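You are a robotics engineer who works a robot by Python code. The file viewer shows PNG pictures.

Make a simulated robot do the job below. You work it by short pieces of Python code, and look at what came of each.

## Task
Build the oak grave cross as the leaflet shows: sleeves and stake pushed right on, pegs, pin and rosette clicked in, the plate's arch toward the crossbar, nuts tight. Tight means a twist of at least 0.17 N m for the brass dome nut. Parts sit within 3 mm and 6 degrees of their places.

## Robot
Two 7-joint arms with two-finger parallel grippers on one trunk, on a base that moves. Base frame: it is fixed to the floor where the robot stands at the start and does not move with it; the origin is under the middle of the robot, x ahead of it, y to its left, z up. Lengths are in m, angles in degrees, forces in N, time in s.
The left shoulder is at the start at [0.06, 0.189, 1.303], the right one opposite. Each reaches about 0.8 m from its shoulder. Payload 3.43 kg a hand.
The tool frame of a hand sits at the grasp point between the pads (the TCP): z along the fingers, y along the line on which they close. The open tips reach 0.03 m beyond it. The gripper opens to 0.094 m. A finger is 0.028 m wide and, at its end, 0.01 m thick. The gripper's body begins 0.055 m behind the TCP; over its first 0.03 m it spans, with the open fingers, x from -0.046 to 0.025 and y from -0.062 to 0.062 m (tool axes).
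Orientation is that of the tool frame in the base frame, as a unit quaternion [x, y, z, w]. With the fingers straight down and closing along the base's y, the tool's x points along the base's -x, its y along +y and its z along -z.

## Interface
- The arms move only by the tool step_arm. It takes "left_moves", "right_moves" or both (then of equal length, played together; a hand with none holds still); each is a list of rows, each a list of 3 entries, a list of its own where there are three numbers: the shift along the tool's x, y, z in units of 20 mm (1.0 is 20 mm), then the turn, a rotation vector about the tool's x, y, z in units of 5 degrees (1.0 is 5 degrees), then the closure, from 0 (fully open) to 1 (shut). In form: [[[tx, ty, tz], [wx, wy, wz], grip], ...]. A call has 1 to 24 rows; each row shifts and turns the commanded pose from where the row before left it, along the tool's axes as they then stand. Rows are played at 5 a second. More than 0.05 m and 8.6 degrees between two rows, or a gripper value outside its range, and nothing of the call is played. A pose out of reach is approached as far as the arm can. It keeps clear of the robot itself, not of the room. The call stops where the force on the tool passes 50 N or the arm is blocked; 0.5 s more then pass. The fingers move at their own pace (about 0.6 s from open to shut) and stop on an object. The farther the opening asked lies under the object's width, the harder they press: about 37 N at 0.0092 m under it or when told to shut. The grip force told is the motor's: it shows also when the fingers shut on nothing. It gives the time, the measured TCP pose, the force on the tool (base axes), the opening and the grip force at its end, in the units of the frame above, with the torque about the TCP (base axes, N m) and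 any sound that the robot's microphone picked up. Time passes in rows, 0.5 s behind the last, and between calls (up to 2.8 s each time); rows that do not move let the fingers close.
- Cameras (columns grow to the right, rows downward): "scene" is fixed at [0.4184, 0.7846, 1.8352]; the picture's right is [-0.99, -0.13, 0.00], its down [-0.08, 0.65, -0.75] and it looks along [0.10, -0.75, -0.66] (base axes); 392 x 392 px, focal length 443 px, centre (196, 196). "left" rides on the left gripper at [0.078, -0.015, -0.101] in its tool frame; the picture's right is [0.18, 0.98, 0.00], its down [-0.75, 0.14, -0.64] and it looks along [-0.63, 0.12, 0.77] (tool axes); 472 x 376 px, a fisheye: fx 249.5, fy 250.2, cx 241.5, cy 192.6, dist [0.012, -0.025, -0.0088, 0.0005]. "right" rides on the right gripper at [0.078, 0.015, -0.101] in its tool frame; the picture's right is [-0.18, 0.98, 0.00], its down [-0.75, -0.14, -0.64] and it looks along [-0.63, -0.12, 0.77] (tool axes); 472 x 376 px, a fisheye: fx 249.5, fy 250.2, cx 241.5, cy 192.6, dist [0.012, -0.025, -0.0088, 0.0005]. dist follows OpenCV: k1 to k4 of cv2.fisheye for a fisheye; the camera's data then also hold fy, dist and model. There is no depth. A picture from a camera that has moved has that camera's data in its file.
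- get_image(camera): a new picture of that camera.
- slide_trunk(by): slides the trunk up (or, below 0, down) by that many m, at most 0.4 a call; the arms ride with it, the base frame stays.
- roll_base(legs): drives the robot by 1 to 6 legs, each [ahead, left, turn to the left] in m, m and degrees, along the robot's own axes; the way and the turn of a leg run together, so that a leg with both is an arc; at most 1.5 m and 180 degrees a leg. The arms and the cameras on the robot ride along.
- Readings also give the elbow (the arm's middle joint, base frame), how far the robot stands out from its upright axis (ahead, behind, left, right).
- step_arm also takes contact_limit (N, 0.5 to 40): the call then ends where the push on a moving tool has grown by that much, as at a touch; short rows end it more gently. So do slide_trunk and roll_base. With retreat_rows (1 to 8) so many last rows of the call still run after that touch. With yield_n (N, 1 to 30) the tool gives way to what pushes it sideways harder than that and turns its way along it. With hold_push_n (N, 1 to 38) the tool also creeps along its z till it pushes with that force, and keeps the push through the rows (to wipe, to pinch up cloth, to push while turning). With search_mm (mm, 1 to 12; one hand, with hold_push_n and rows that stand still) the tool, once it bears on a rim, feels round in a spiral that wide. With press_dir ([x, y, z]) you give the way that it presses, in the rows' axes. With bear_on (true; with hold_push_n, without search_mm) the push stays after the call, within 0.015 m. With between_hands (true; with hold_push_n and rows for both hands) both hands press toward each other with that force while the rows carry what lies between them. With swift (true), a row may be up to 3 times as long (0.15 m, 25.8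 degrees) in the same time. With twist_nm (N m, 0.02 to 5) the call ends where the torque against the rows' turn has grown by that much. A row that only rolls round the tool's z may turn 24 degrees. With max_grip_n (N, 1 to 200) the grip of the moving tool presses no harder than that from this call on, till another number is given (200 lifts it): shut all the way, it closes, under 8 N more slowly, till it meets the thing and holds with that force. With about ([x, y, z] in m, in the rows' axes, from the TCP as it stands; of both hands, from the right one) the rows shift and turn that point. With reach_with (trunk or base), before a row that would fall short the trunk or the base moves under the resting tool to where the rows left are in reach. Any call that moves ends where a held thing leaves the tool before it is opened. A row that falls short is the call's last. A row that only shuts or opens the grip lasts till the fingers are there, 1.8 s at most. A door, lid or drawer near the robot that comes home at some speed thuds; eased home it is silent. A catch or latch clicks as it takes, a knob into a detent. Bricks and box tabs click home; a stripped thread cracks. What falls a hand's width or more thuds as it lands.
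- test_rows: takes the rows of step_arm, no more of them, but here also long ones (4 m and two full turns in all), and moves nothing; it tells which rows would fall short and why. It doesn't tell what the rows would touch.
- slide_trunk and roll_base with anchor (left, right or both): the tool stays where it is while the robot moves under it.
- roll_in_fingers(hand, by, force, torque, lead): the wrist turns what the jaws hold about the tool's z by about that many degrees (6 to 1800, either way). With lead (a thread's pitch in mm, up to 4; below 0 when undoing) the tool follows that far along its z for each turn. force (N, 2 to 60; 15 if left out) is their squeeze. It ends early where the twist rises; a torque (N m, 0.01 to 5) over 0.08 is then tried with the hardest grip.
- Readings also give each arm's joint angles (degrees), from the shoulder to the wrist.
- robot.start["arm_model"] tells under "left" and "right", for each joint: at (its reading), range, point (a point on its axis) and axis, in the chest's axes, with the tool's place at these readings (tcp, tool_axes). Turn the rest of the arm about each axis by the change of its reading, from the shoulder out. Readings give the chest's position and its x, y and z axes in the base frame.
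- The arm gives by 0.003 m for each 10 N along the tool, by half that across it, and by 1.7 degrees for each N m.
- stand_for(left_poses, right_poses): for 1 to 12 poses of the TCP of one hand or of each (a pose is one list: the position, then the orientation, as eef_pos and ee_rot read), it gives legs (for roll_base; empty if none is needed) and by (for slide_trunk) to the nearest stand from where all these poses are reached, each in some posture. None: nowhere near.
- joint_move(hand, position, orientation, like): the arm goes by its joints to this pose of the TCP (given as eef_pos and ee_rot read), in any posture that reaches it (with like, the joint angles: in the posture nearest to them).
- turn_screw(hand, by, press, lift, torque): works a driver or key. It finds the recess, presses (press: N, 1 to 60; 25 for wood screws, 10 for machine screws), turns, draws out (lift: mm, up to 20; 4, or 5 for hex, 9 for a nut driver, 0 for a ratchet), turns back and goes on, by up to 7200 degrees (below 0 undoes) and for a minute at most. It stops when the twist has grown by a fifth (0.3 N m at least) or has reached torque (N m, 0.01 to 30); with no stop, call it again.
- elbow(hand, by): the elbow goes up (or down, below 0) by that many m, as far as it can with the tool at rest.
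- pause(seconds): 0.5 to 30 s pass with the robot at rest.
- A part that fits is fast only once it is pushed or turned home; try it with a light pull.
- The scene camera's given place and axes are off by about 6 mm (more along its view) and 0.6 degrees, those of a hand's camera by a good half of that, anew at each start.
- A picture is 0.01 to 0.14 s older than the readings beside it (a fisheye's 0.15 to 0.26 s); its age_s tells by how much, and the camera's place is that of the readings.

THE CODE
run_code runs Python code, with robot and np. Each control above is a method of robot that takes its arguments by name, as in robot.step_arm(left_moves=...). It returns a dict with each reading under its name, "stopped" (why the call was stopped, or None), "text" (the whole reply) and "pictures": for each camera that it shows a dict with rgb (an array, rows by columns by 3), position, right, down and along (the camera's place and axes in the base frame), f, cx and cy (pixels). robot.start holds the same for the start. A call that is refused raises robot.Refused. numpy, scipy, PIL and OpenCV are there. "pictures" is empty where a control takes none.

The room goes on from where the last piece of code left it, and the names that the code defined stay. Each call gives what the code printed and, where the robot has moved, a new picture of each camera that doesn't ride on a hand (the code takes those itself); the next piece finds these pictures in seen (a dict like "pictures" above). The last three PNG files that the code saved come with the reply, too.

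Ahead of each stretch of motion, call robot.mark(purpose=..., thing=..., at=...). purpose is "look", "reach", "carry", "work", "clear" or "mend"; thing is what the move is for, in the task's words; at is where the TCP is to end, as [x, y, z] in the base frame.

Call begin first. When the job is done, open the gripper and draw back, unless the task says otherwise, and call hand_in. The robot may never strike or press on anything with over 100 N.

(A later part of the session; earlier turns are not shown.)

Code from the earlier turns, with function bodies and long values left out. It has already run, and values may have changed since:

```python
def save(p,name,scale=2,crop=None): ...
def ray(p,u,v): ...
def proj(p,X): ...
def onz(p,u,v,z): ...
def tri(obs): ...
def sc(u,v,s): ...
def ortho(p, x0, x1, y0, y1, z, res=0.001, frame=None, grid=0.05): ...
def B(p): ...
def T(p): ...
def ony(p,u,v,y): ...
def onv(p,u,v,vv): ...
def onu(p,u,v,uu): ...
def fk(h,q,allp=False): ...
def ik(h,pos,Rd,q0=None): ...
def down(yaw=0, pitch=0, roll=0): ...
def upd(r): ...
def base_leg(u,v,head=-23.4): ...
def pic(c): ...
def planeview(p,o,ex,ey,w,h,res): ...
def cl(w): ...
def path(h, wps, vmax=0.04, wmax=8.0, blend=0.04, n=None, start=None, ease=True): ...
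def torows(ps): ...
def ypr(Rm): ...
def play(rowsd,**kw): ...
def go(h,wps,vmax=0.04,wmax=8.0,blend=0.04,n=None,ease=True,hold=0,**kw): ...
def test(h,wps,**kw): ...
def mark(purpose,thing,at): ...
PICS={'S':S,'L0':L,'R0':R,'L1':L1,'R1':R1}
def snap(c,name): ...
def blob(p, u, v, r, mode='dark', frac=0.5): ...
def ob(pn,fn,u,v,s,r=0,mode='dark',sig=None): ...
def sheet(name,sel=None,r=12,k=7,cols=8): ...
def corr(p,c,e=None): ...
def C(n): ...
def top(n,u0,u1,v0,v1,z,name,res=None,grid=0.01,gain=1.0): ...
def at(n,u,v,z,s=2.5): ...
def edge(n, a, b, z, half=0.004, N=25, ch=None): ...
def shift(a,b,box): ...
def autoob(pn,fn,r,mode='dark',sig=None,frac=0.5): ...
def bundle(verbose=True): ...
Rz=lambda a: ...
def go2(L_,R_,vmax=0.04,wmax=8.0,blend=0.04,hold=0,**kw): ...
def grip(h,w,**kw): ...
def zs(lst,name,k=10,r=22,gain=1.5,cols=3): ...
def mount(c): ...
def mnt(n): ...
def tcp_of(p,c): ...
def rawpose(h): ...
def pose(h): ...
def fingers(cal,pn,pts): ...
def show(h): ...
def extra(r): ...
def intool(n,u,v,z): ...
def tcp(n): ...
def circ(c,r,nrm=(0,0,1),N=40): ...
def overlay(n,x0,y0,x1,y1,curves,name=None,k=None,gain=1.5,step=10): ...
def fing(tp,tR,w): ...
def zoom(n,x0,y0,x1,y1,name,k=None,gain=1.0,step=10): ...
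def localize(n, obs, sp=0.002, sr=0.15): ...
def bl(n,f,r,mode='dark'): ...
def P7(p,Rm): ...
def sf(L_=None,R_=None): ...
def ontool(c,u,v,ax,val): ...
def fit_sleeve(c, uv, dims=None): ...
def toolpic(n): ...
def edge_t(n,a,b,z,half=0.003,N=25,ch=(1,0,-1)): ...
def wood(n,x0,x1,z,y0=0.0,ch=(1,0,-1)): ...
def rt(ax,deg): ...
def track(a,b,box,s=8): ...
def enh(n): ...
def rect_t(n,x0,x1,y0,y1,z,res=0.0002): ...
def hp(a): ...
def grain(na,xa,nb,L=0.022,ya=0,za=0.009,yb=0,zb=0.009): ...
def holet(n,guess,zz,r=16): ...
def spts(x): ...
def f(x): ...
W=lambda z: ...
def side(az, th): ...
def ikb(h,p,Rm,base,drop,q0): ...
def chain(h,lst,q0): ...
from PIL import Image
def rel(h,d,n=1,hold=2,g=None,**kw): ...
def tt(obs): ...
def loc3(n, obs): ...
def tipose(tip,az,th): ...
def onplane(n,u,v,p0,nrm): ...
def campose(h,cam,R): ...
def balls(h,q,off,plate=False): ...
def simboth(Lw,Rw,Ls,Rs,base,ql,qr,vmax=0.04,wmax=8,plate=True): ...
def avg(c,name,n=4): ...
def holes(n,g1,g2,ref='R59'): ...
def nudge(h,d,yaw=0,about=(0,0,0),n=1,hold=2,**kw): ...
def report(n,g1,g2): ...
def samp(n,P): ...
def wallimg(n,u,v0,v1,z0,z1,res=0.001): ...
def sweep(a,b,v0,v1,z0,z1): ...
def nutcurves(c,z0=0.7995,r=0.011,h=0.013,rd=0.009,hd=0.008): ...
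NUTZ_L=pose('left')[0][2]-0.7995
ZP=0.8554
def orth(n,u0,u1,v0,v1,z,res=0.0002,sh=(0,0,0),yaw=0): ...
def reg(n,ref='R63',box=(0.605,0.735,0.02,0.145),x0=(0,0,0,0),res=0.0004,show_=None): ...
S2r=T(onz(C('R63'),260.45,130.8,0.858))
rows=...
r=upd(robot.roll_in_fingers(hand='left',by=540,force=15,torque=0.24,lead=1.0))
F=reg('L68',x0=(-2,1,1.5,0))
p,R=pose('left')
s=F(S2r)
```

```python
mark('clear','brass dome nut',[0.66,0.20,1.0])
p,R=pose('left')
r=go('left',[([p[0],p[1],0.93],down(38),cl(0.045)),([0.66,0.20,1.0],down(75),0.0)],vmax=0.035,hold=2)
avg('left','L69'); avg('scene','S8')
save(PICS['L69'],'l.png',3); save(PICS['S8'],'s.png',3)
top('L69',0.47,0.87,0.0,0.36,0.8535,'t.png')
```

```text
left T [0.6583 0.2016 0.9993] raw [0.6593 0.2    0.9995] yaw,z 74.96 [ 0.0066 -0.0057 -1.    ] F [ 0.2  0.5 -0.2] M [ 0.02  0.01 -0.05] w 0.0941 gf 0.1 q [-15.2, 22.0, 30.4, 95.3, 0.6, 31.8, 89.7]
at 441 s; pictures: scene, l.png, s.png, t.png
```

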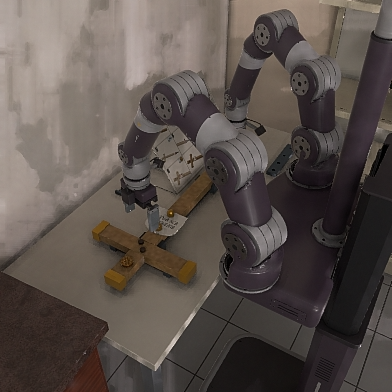

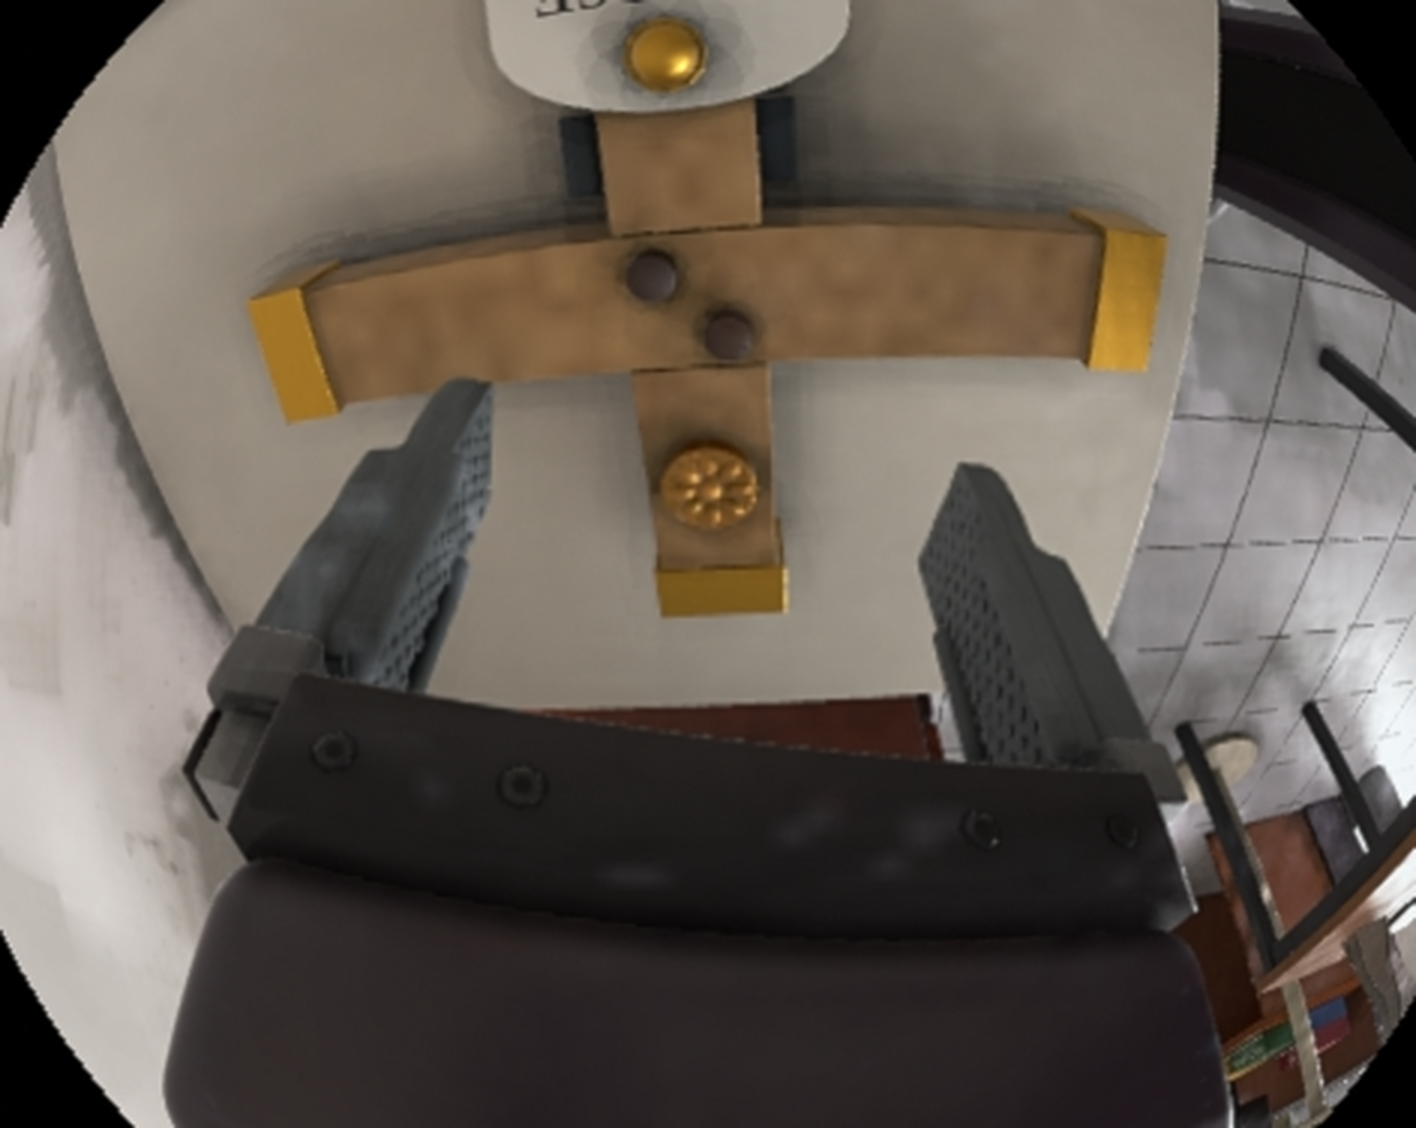

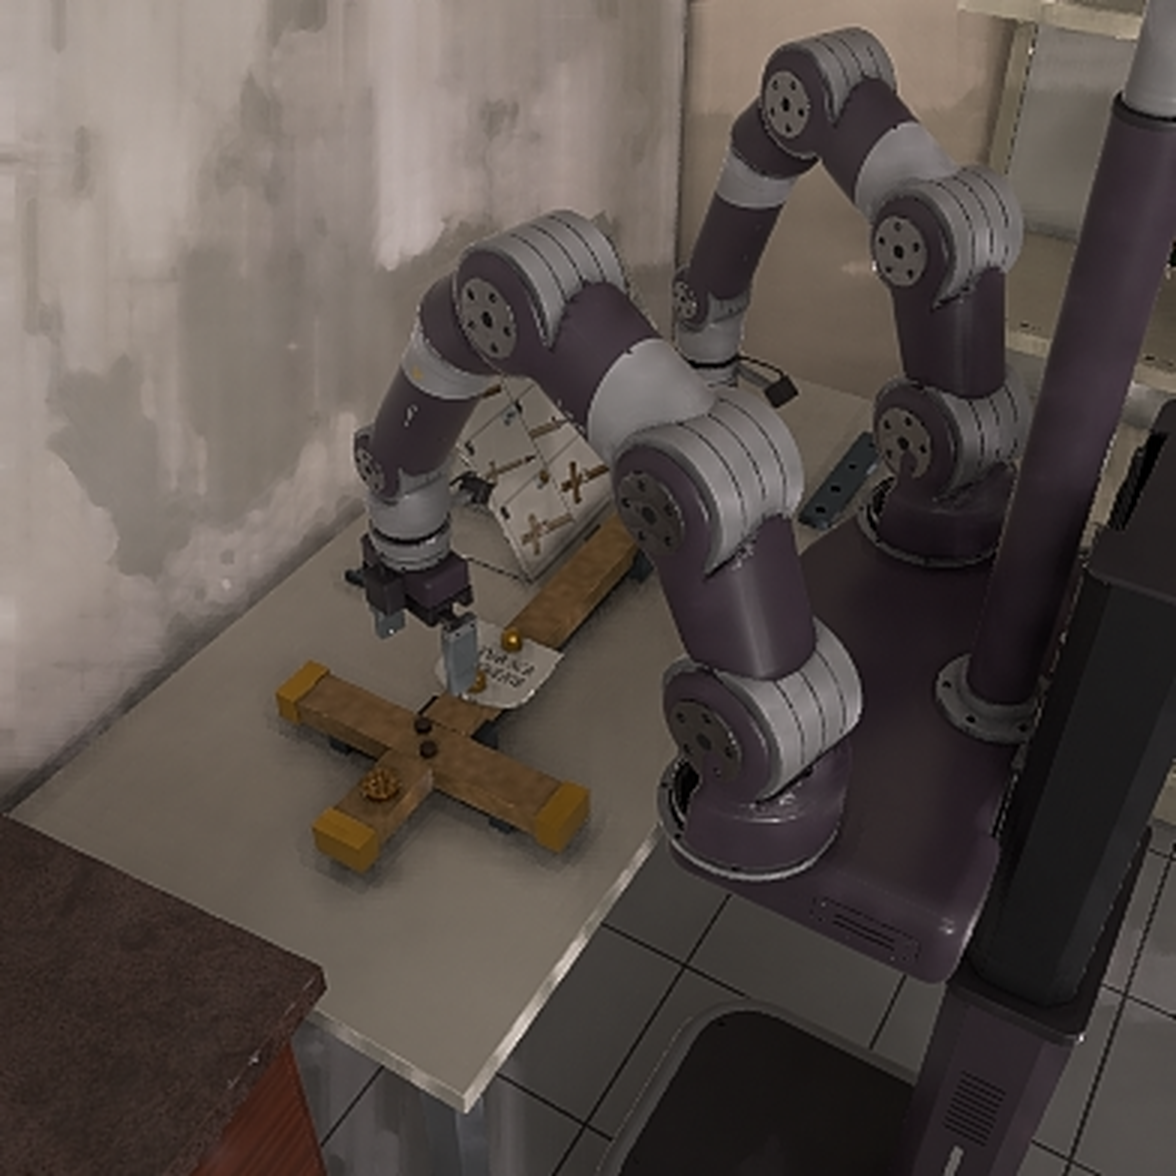

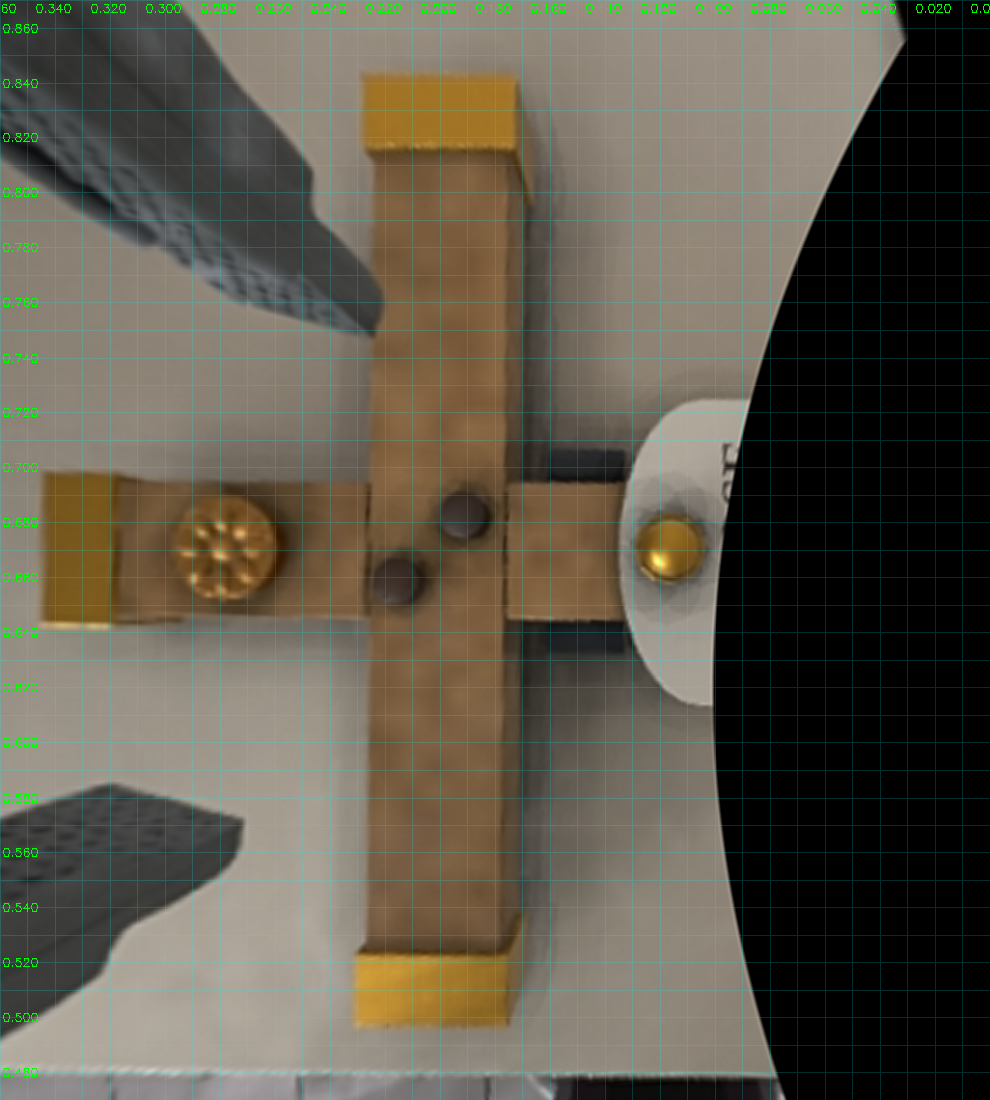

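```python
PA=np.array([0.6825,0.1905]); PB=np.array([0.659,0.214])
def pegpanel(n,c):
    uv=proj(C(n),B([c[0],c[1],0.856])); x0,y0=int(uv[0])-24,int(uv[1])-24
    return zoom(n,x0,y0,x0+48,y0+48,None,k=7,gain=2.2,step=10)
rows=[np.concatenate([pegpanel(n,c) for n in ['L67','R48','R58','L58']],1) for c in (PA,PB)]
Image.fromarray(np.concatenate(rows,0)).save('t.png')
avg('right','R77'); zoom('R77',40,100,260,230,'l.png',gain=1.5)
```

```text
at 441 s; pictures: t.png, l.png
```

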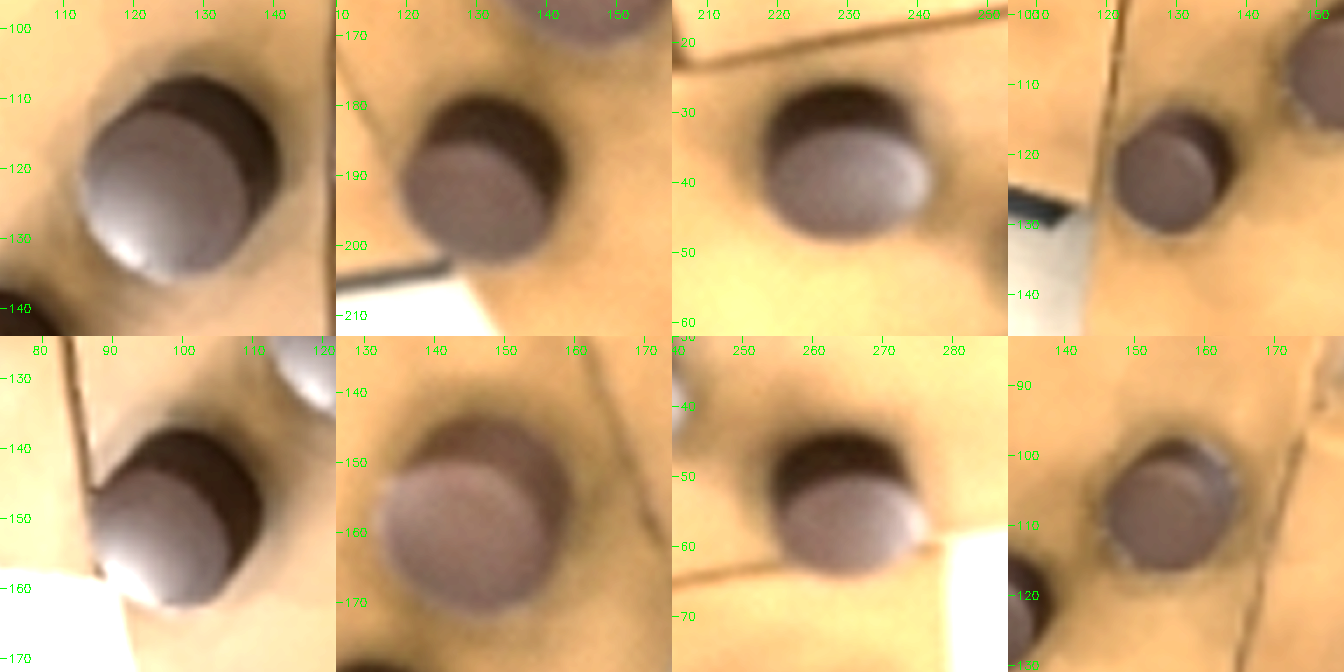

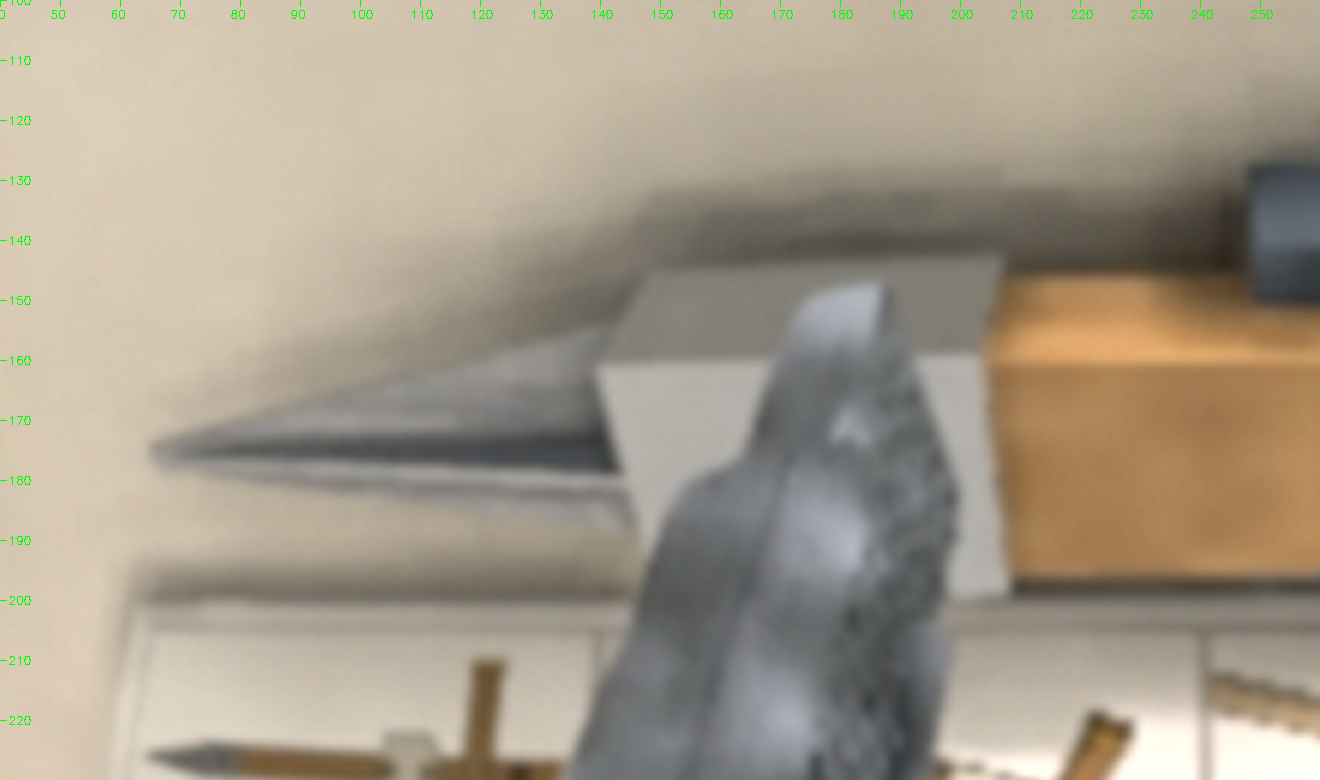

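```python
oA=dict(L67=(124.4,124.0),R48=(129.7,194.2),R58=(230,40.2),L58=(128.7,124.2)); oB=dict(L67=(96.7,152.6),R48=(144,160.6),R58=(265.5,57),L58=(154.2,108.2))
for pair in (('L67','R48'),('L67','L58'),('R58','R48'),('R58','L58'),('L67','R58'),('L67','R48','R58','L58')):
    a=tt([(n,*oA[n]) for n in pair])[0]; b=tt([(n,*oB[n]) for n in pair])[0]; print(pair,a,b,'dz mm',round((a[2]-b[2])*1000,2))
```

```text
('L67', 'R48') [0.6822 0.189  0.861 ] [0.6589 0.2123 0.8615] dz mm -0.5
('L67', 'L58') [0.682  0.1899 0.8599] [0.6583 0.2134 0.86  ] dz mm -0.1
('R58', 'R48') [0.6823 0.1884 0.8606] [0.6587 0.2115 0.861 ] dz mm -0.4
('R58', 'L58') [0.6825 0.1897 0.8591] [0.6586 0.2131 0.8594] dz mm -0.3
('L67', 'R58') [0.6822 0.1894 0.8599] [0.6586 0.2135 0.8597] dz mm 0.2
('L67', 'R48', 'R58', 'L58') [0.6822 0.1893 0.8603] [0.6586 0.2126 0.8606] dz mm -0.3
at 441 s; pictures: none, as the robot has not moved
```

```python
for k,p in PICS.items():
    if 'tcp' in p:
        t=p['tcp'][0]
        if t[2]<0.93 and (np.hypot(*(t[:2]-PA))<0.012 or np.hypot(*(t[:2]-PB))<0.012 or np.hypot(t[0]-0.669,t[1]+0.285)<0.012): print(k,np.round(t,4),p['w'],ypr(p['tcp'][1])[0])
```

```text
R4 [0.6617 0.2151 0.9208] 0.0157 -0.18
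R4b [0.6617 0.2151 0.9208] 0.0157 -0.18
R5 [0.6612 0.212  0.8849] 0.0157 -0.16
R6 [0.6618 0.2137 0.8818] 0.0157 -0.24
R7 [0.662  0.2155 0.8826] 0.0225 -0.31
R8 [0.6628 0.2127 0.8817] 0.022 -0.02
R9 [0.6605 0.214  0.8825] 0.0155 -0.25
R10 [0.6604 0.2113 0.8833] 0.0154 -0.07
R11 [0.6596 0.2124 0.8868] 0.0154 -0.1
R12 [0.6595 0.2119 0.8893] 0.0154 -0.19
R13 [0.6604 0.2126 0.8854] 0.0154 -0.1
R16 [0.6844 0.1874 0.9213] 0.0155 -25.27
R17 [0.684  0.1875 0.8832] 0.0155 -25.34
R18 [0.6845 0.186  0.8867] 0.0154 -25.22
R35 [ 0.6697 -0.2951  0.8624] 0.0556 -90.03
R36 [ 0.6677 -0.2953  0.8617] 0.0657 -89.97
R39 [ 0.6675 -0.2856  0.9221] 0.0165 -89.67
R40 [ 0.6696 -0.2837  0.8956] 0.0165 -89.7
R41 [ 0.6697 -0.2847  0.8859] 0.0165 -89.71
R42 [ 0.6681 -0.285   0.8887] 0.0162 -89.7
at 441 s; pictures: none, as the robot has not moved
```

```python
def cpanel(n,X,k=10,r=17):
    uv=proj(C(n),B(X)); x0,y0=int(uv[0])-r,int(uv[1])-r
    return zoom(n,x0,y0,x0+2*r,y0+2*r,None,k=k,gain=1.6,step=5)
CN=[[0.696,0.1765,0.8514],[0.645,0.1765,0.8514],[0.696,0.2265,0.8514],[0.645,0.2265,0.8514]]
Image.fromarray(np.concatenate([np.concatenate([cpanel(n,X) for X in CN],1) for n in ('L67','R58')],0)).save('t.png')
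A_=tt([(n,*oA[n]) for n in ('L67','R58')])[0]; B_=tt([(n,*oB[n]) for n in ('L67','R58')])[0]
def ov(n,c,H=0.008):
    uv=proj(C(n),B(c)); x0,y0=int(uv[0])-20,int(uv[1])-24
    return overlay(n,x0,y0,x0+44,y0+44,[circ(c,0.0087),circ(c-[0,0,H],0.0087)],None,k=8,gain=2.2)
Image.fromarray(np.concatenate([ov(n,c) for n in ('L67','R58') for c in (A_,B_)],1)).save('l.png')
```

```text
at 441 s; pictures: t.png, l.png
```

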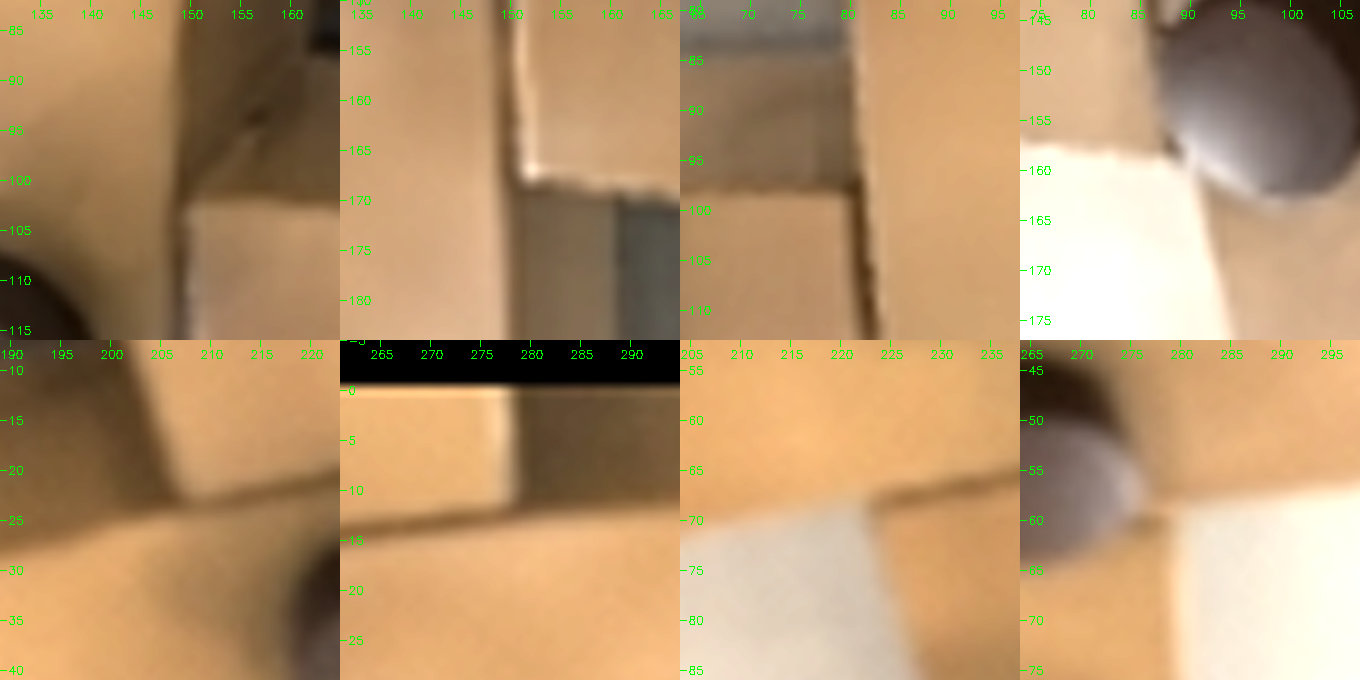

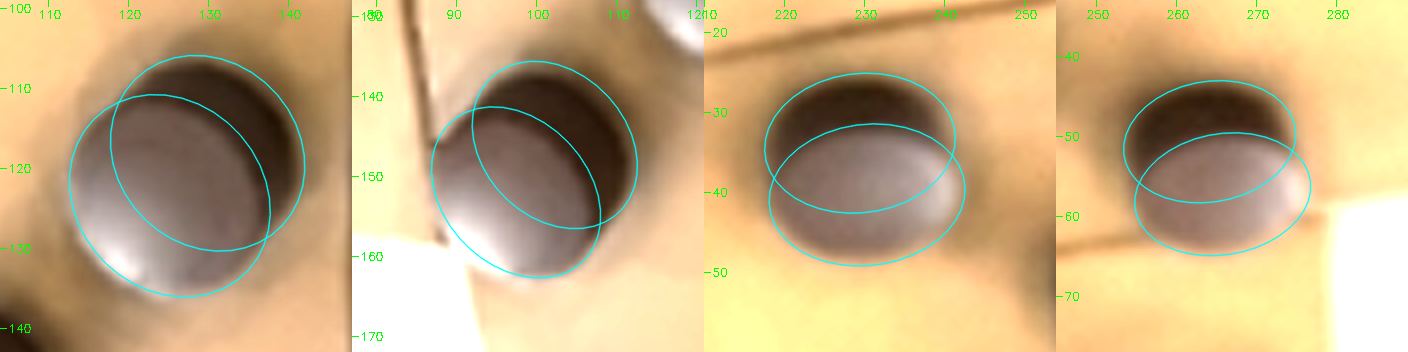

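```python
for a,b in (((149.9,102.2),(207.2,22.7)),((150.8,167.7),(278,11.3)),((80.3,98.3),(222.8,68.6)),((89.3,159),(279,59.5))):
    print(tt([('L67',*a),('R58',*b)]))
print('peg bottoms',A_[2]-0.008,B_[2]-0.008)
```

```text
(array([0.6948, 0.1747, 0.8521]), [[0.7, -0.5], [0.5, 0.5]])
(array([0.6453, 0.1756, 0.8516]), [[0.6, -0.5], [0.5, 0.6]])
(array([0.695 , 0.227 , 0.8511]), [[0.3, -0.2], [0.2, 0.3]])
(array([0.6468, 0.2264, 0.8521]), [[0.5, -0.4], [0.3, 0.5]])
peg bottoms 0.8519 0.8517
at 441 s; pictures: none, as the robot has not moved
```

```python
mark('clear','oak grave cross',[0.57,0.31,1.04])
Lw=[([0.57,0.31,1.04],down(45),0.0)]; Rw=[([0.565,-0.275,1.02],down(5),0.0)]
n=max(len(path('left',Lw)),len(path('right',Rw)))-1
t=robot.test_rows(left_moves=torows(path('left',Lw,n=n)),right_moves=torows(path('right',Rw,n=n)))['text']; print(t)
if 'every row is in reach' in t:
    r=go2(Lw,Rw,hold=2)
    avg('right','R78'); avg('left','L70'); avg('scene','S9')
    save(PICS['R78'],'t.png',3); save(PICS['L70'],'l.png',2.5); save(PICS['S9'],'s.png',3)
```

```text
every row is in reach
left T [0.5708 0.308  1.0394] raw [0.5707 0.3088 1.0395] yaw,z 44.91 [-0.0024 -0.0023 -1.    ] F [-0.   0.1  0.2] M [0.02 0.05 0.  ] w 0.0941 gf 0.2 q [1.4, 1.2, 33.8, 116.9, 0.3, 28.1, 43.3]
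right T [ 0.5651 -0.2752  1.0198] raw [ 0.5643 -0.2739  1.0192] yaw,z 5.25 [-0.0007  0.0011 -1.    ] F [0.5 0.2 0.3] M [0.01 0.03 0.02] w 0.0941 gf 0.2 q [35.8, 12.4, 32.8, 104.4, 0.0, 30.4, -41.1]
at 443 s; pictures: scene, t.png, l.png, s.png
```

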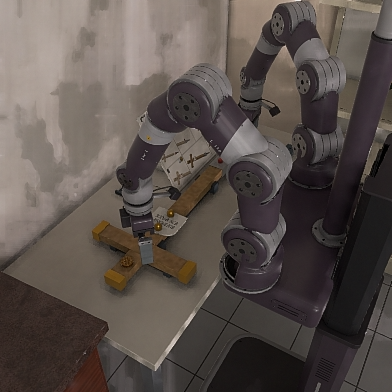

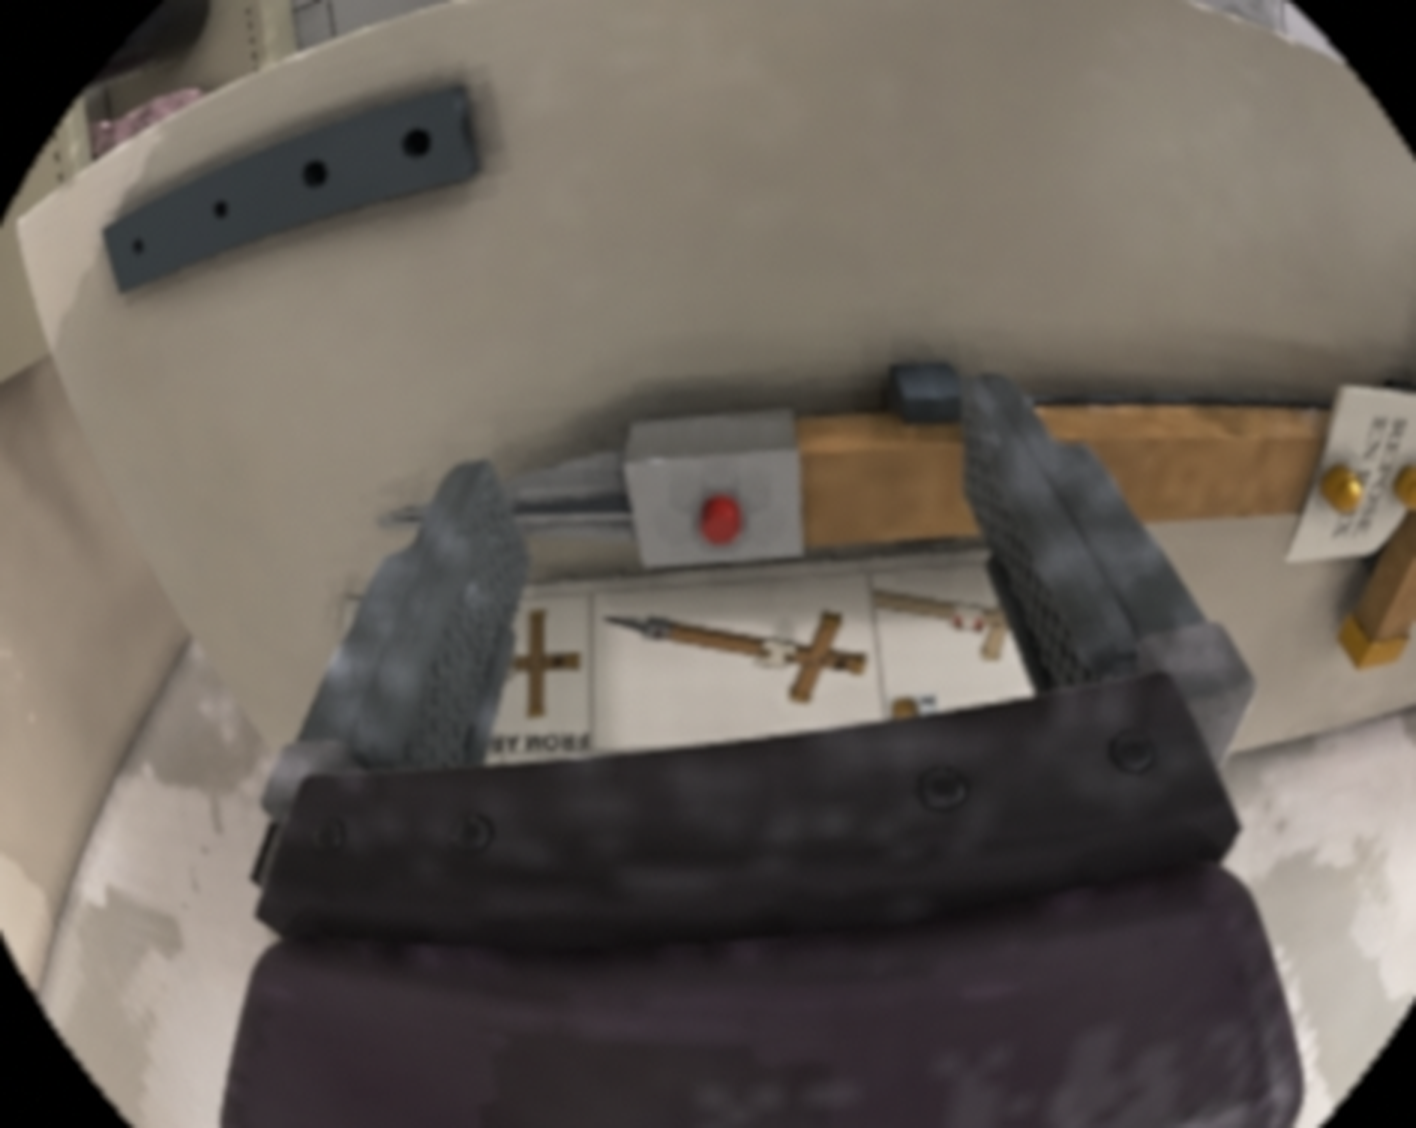

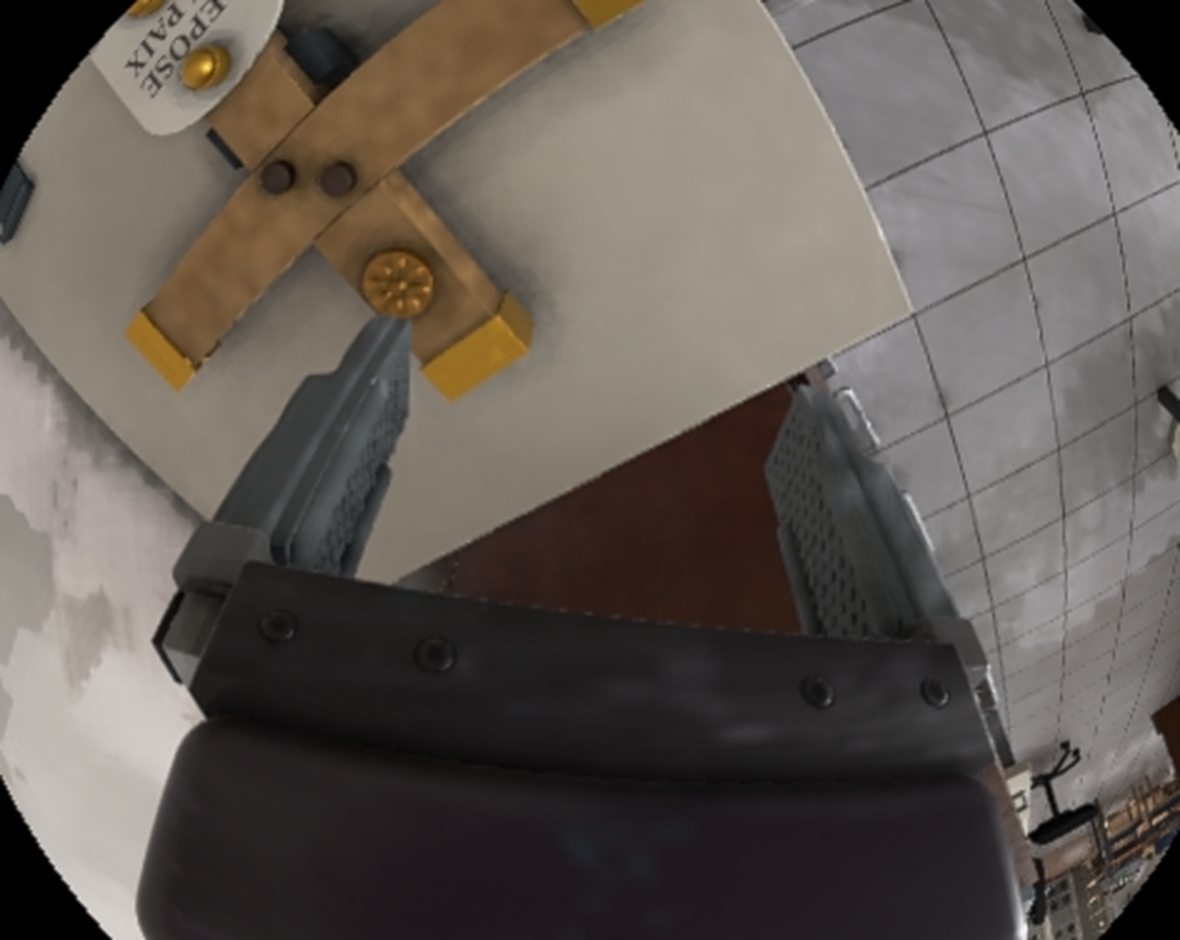

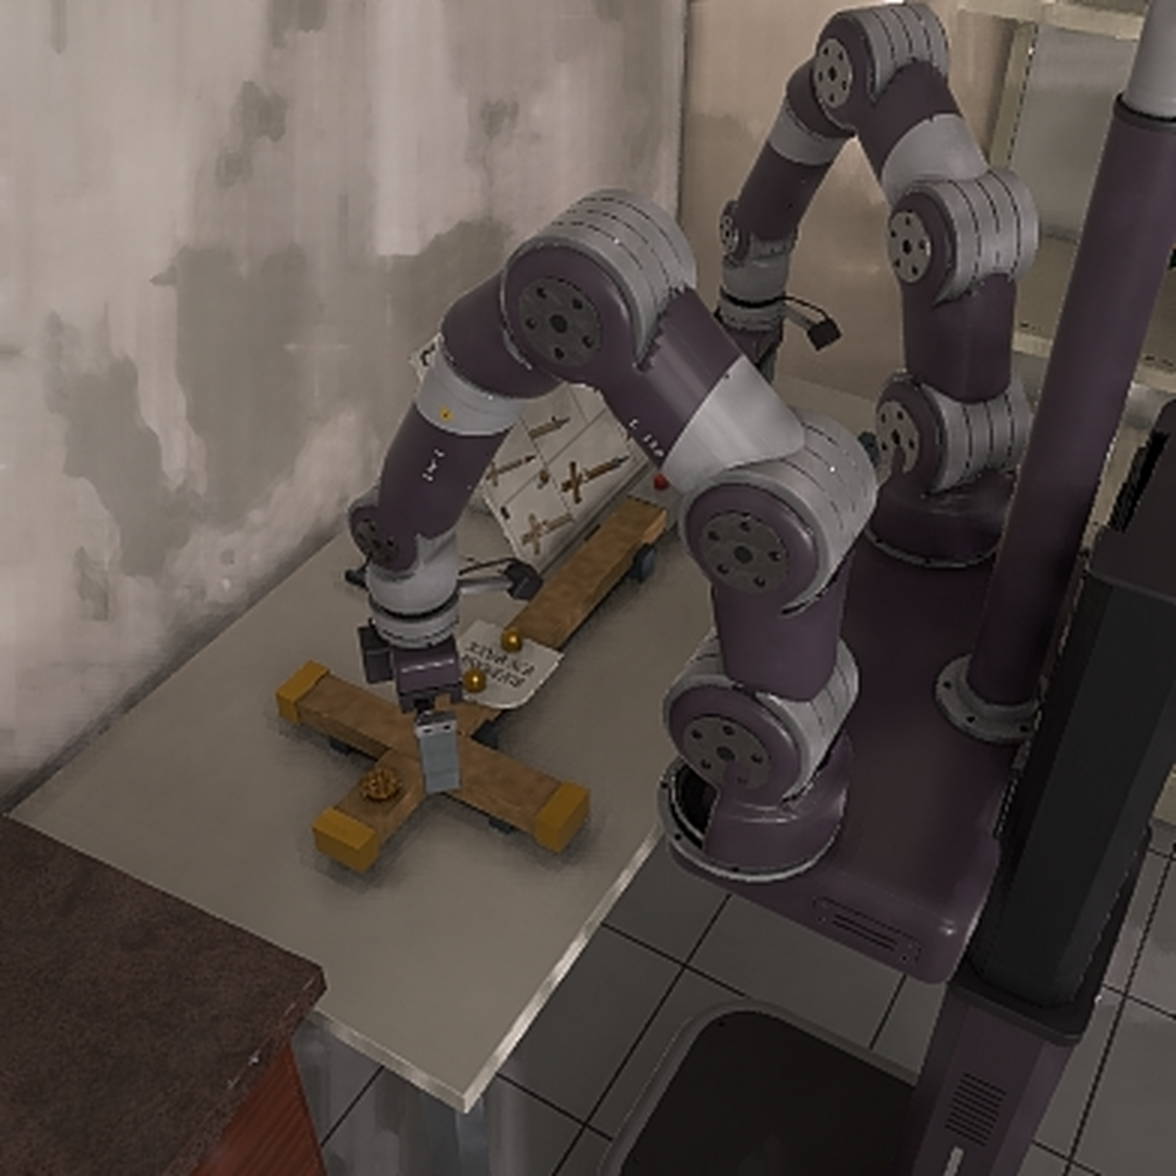

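```python
avg('right','R78',8)
top('R78',0.625,0.715,-0.335,-0.235,0.8545,'t.png',grid=0.005,gain=1.3)
zoom('R42',190,90,300,200,'l.png',gain=1.6)
```

```text
at 443 s; pictures: t.png, l.png
```

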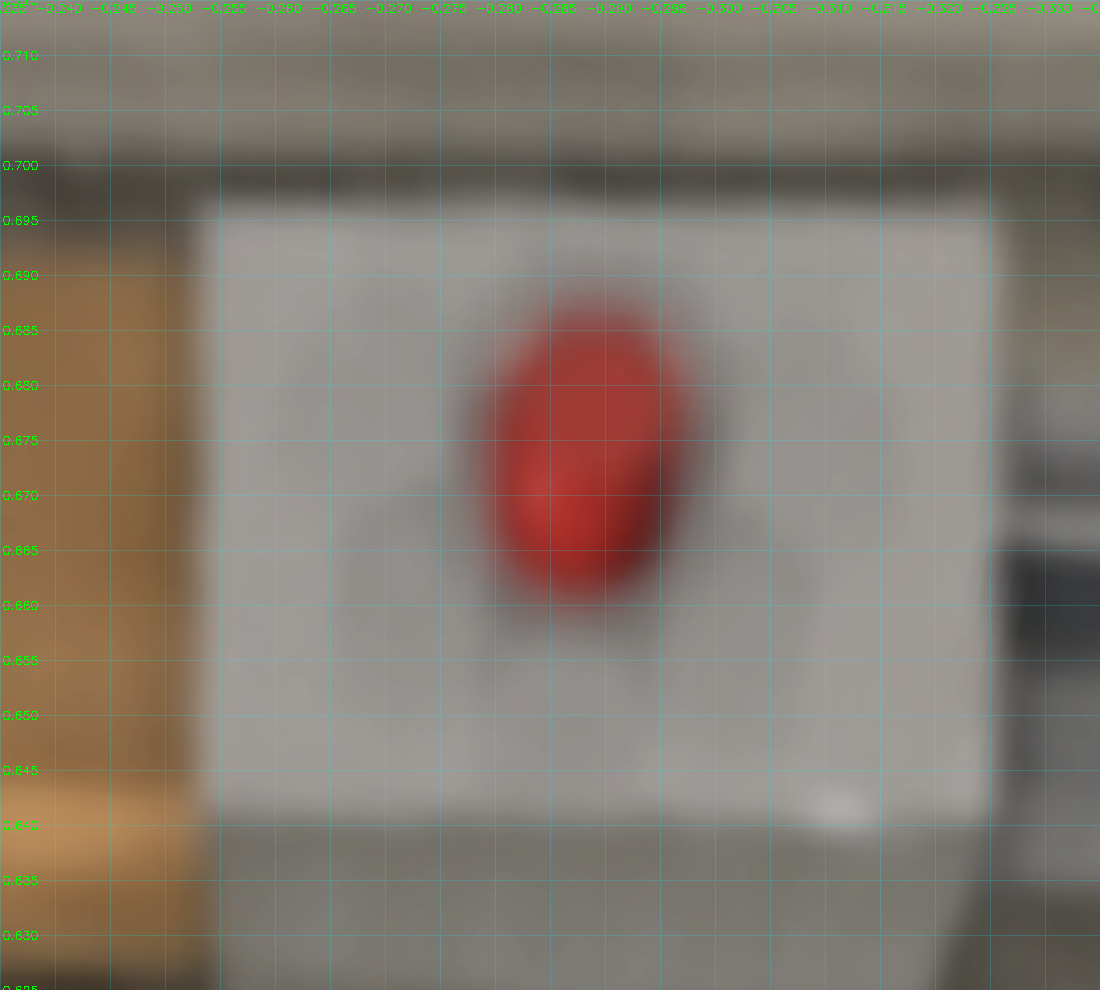

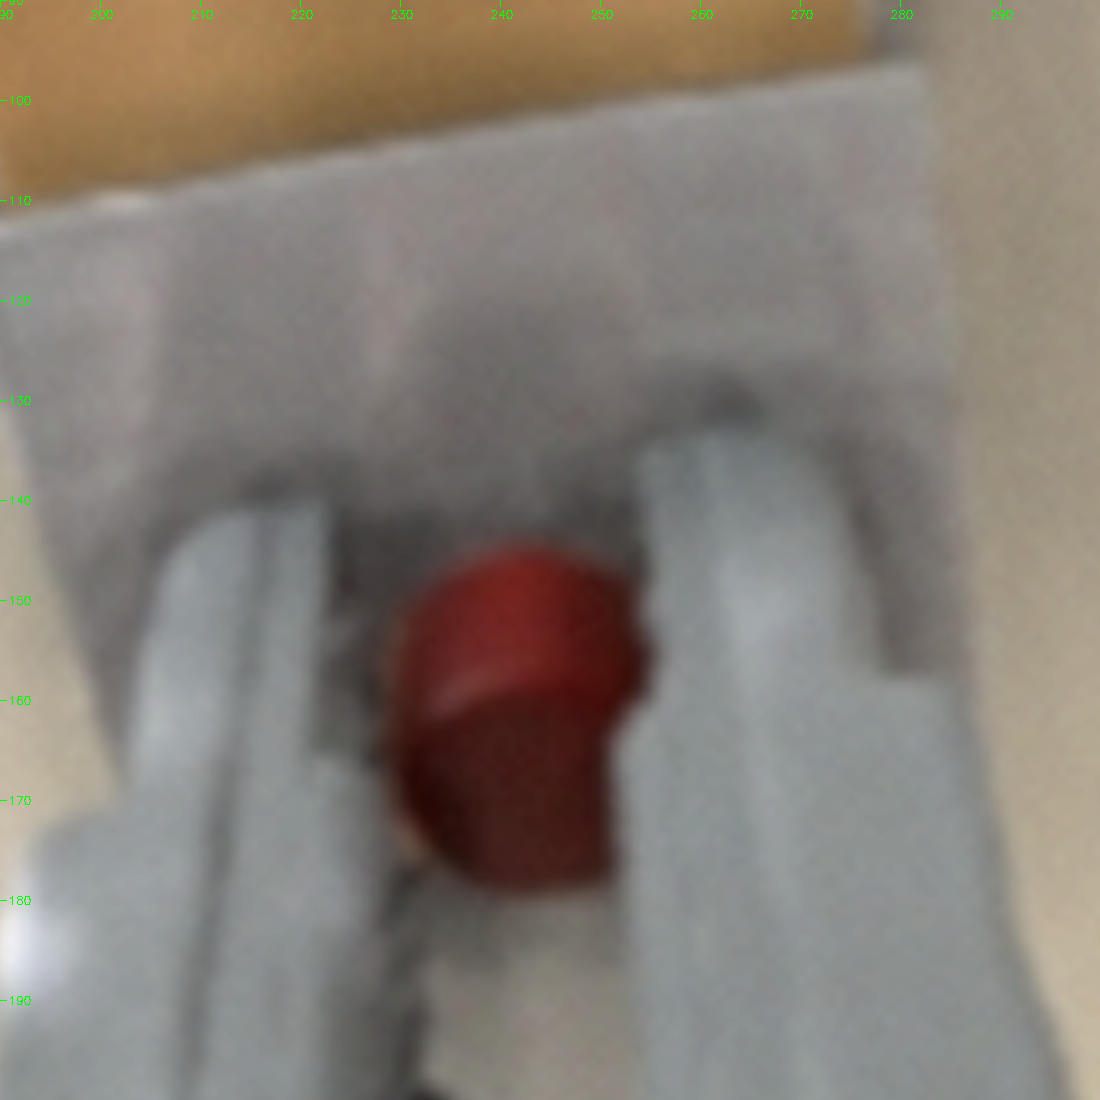

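Request:
hand_in()

```text
Handed in.
```

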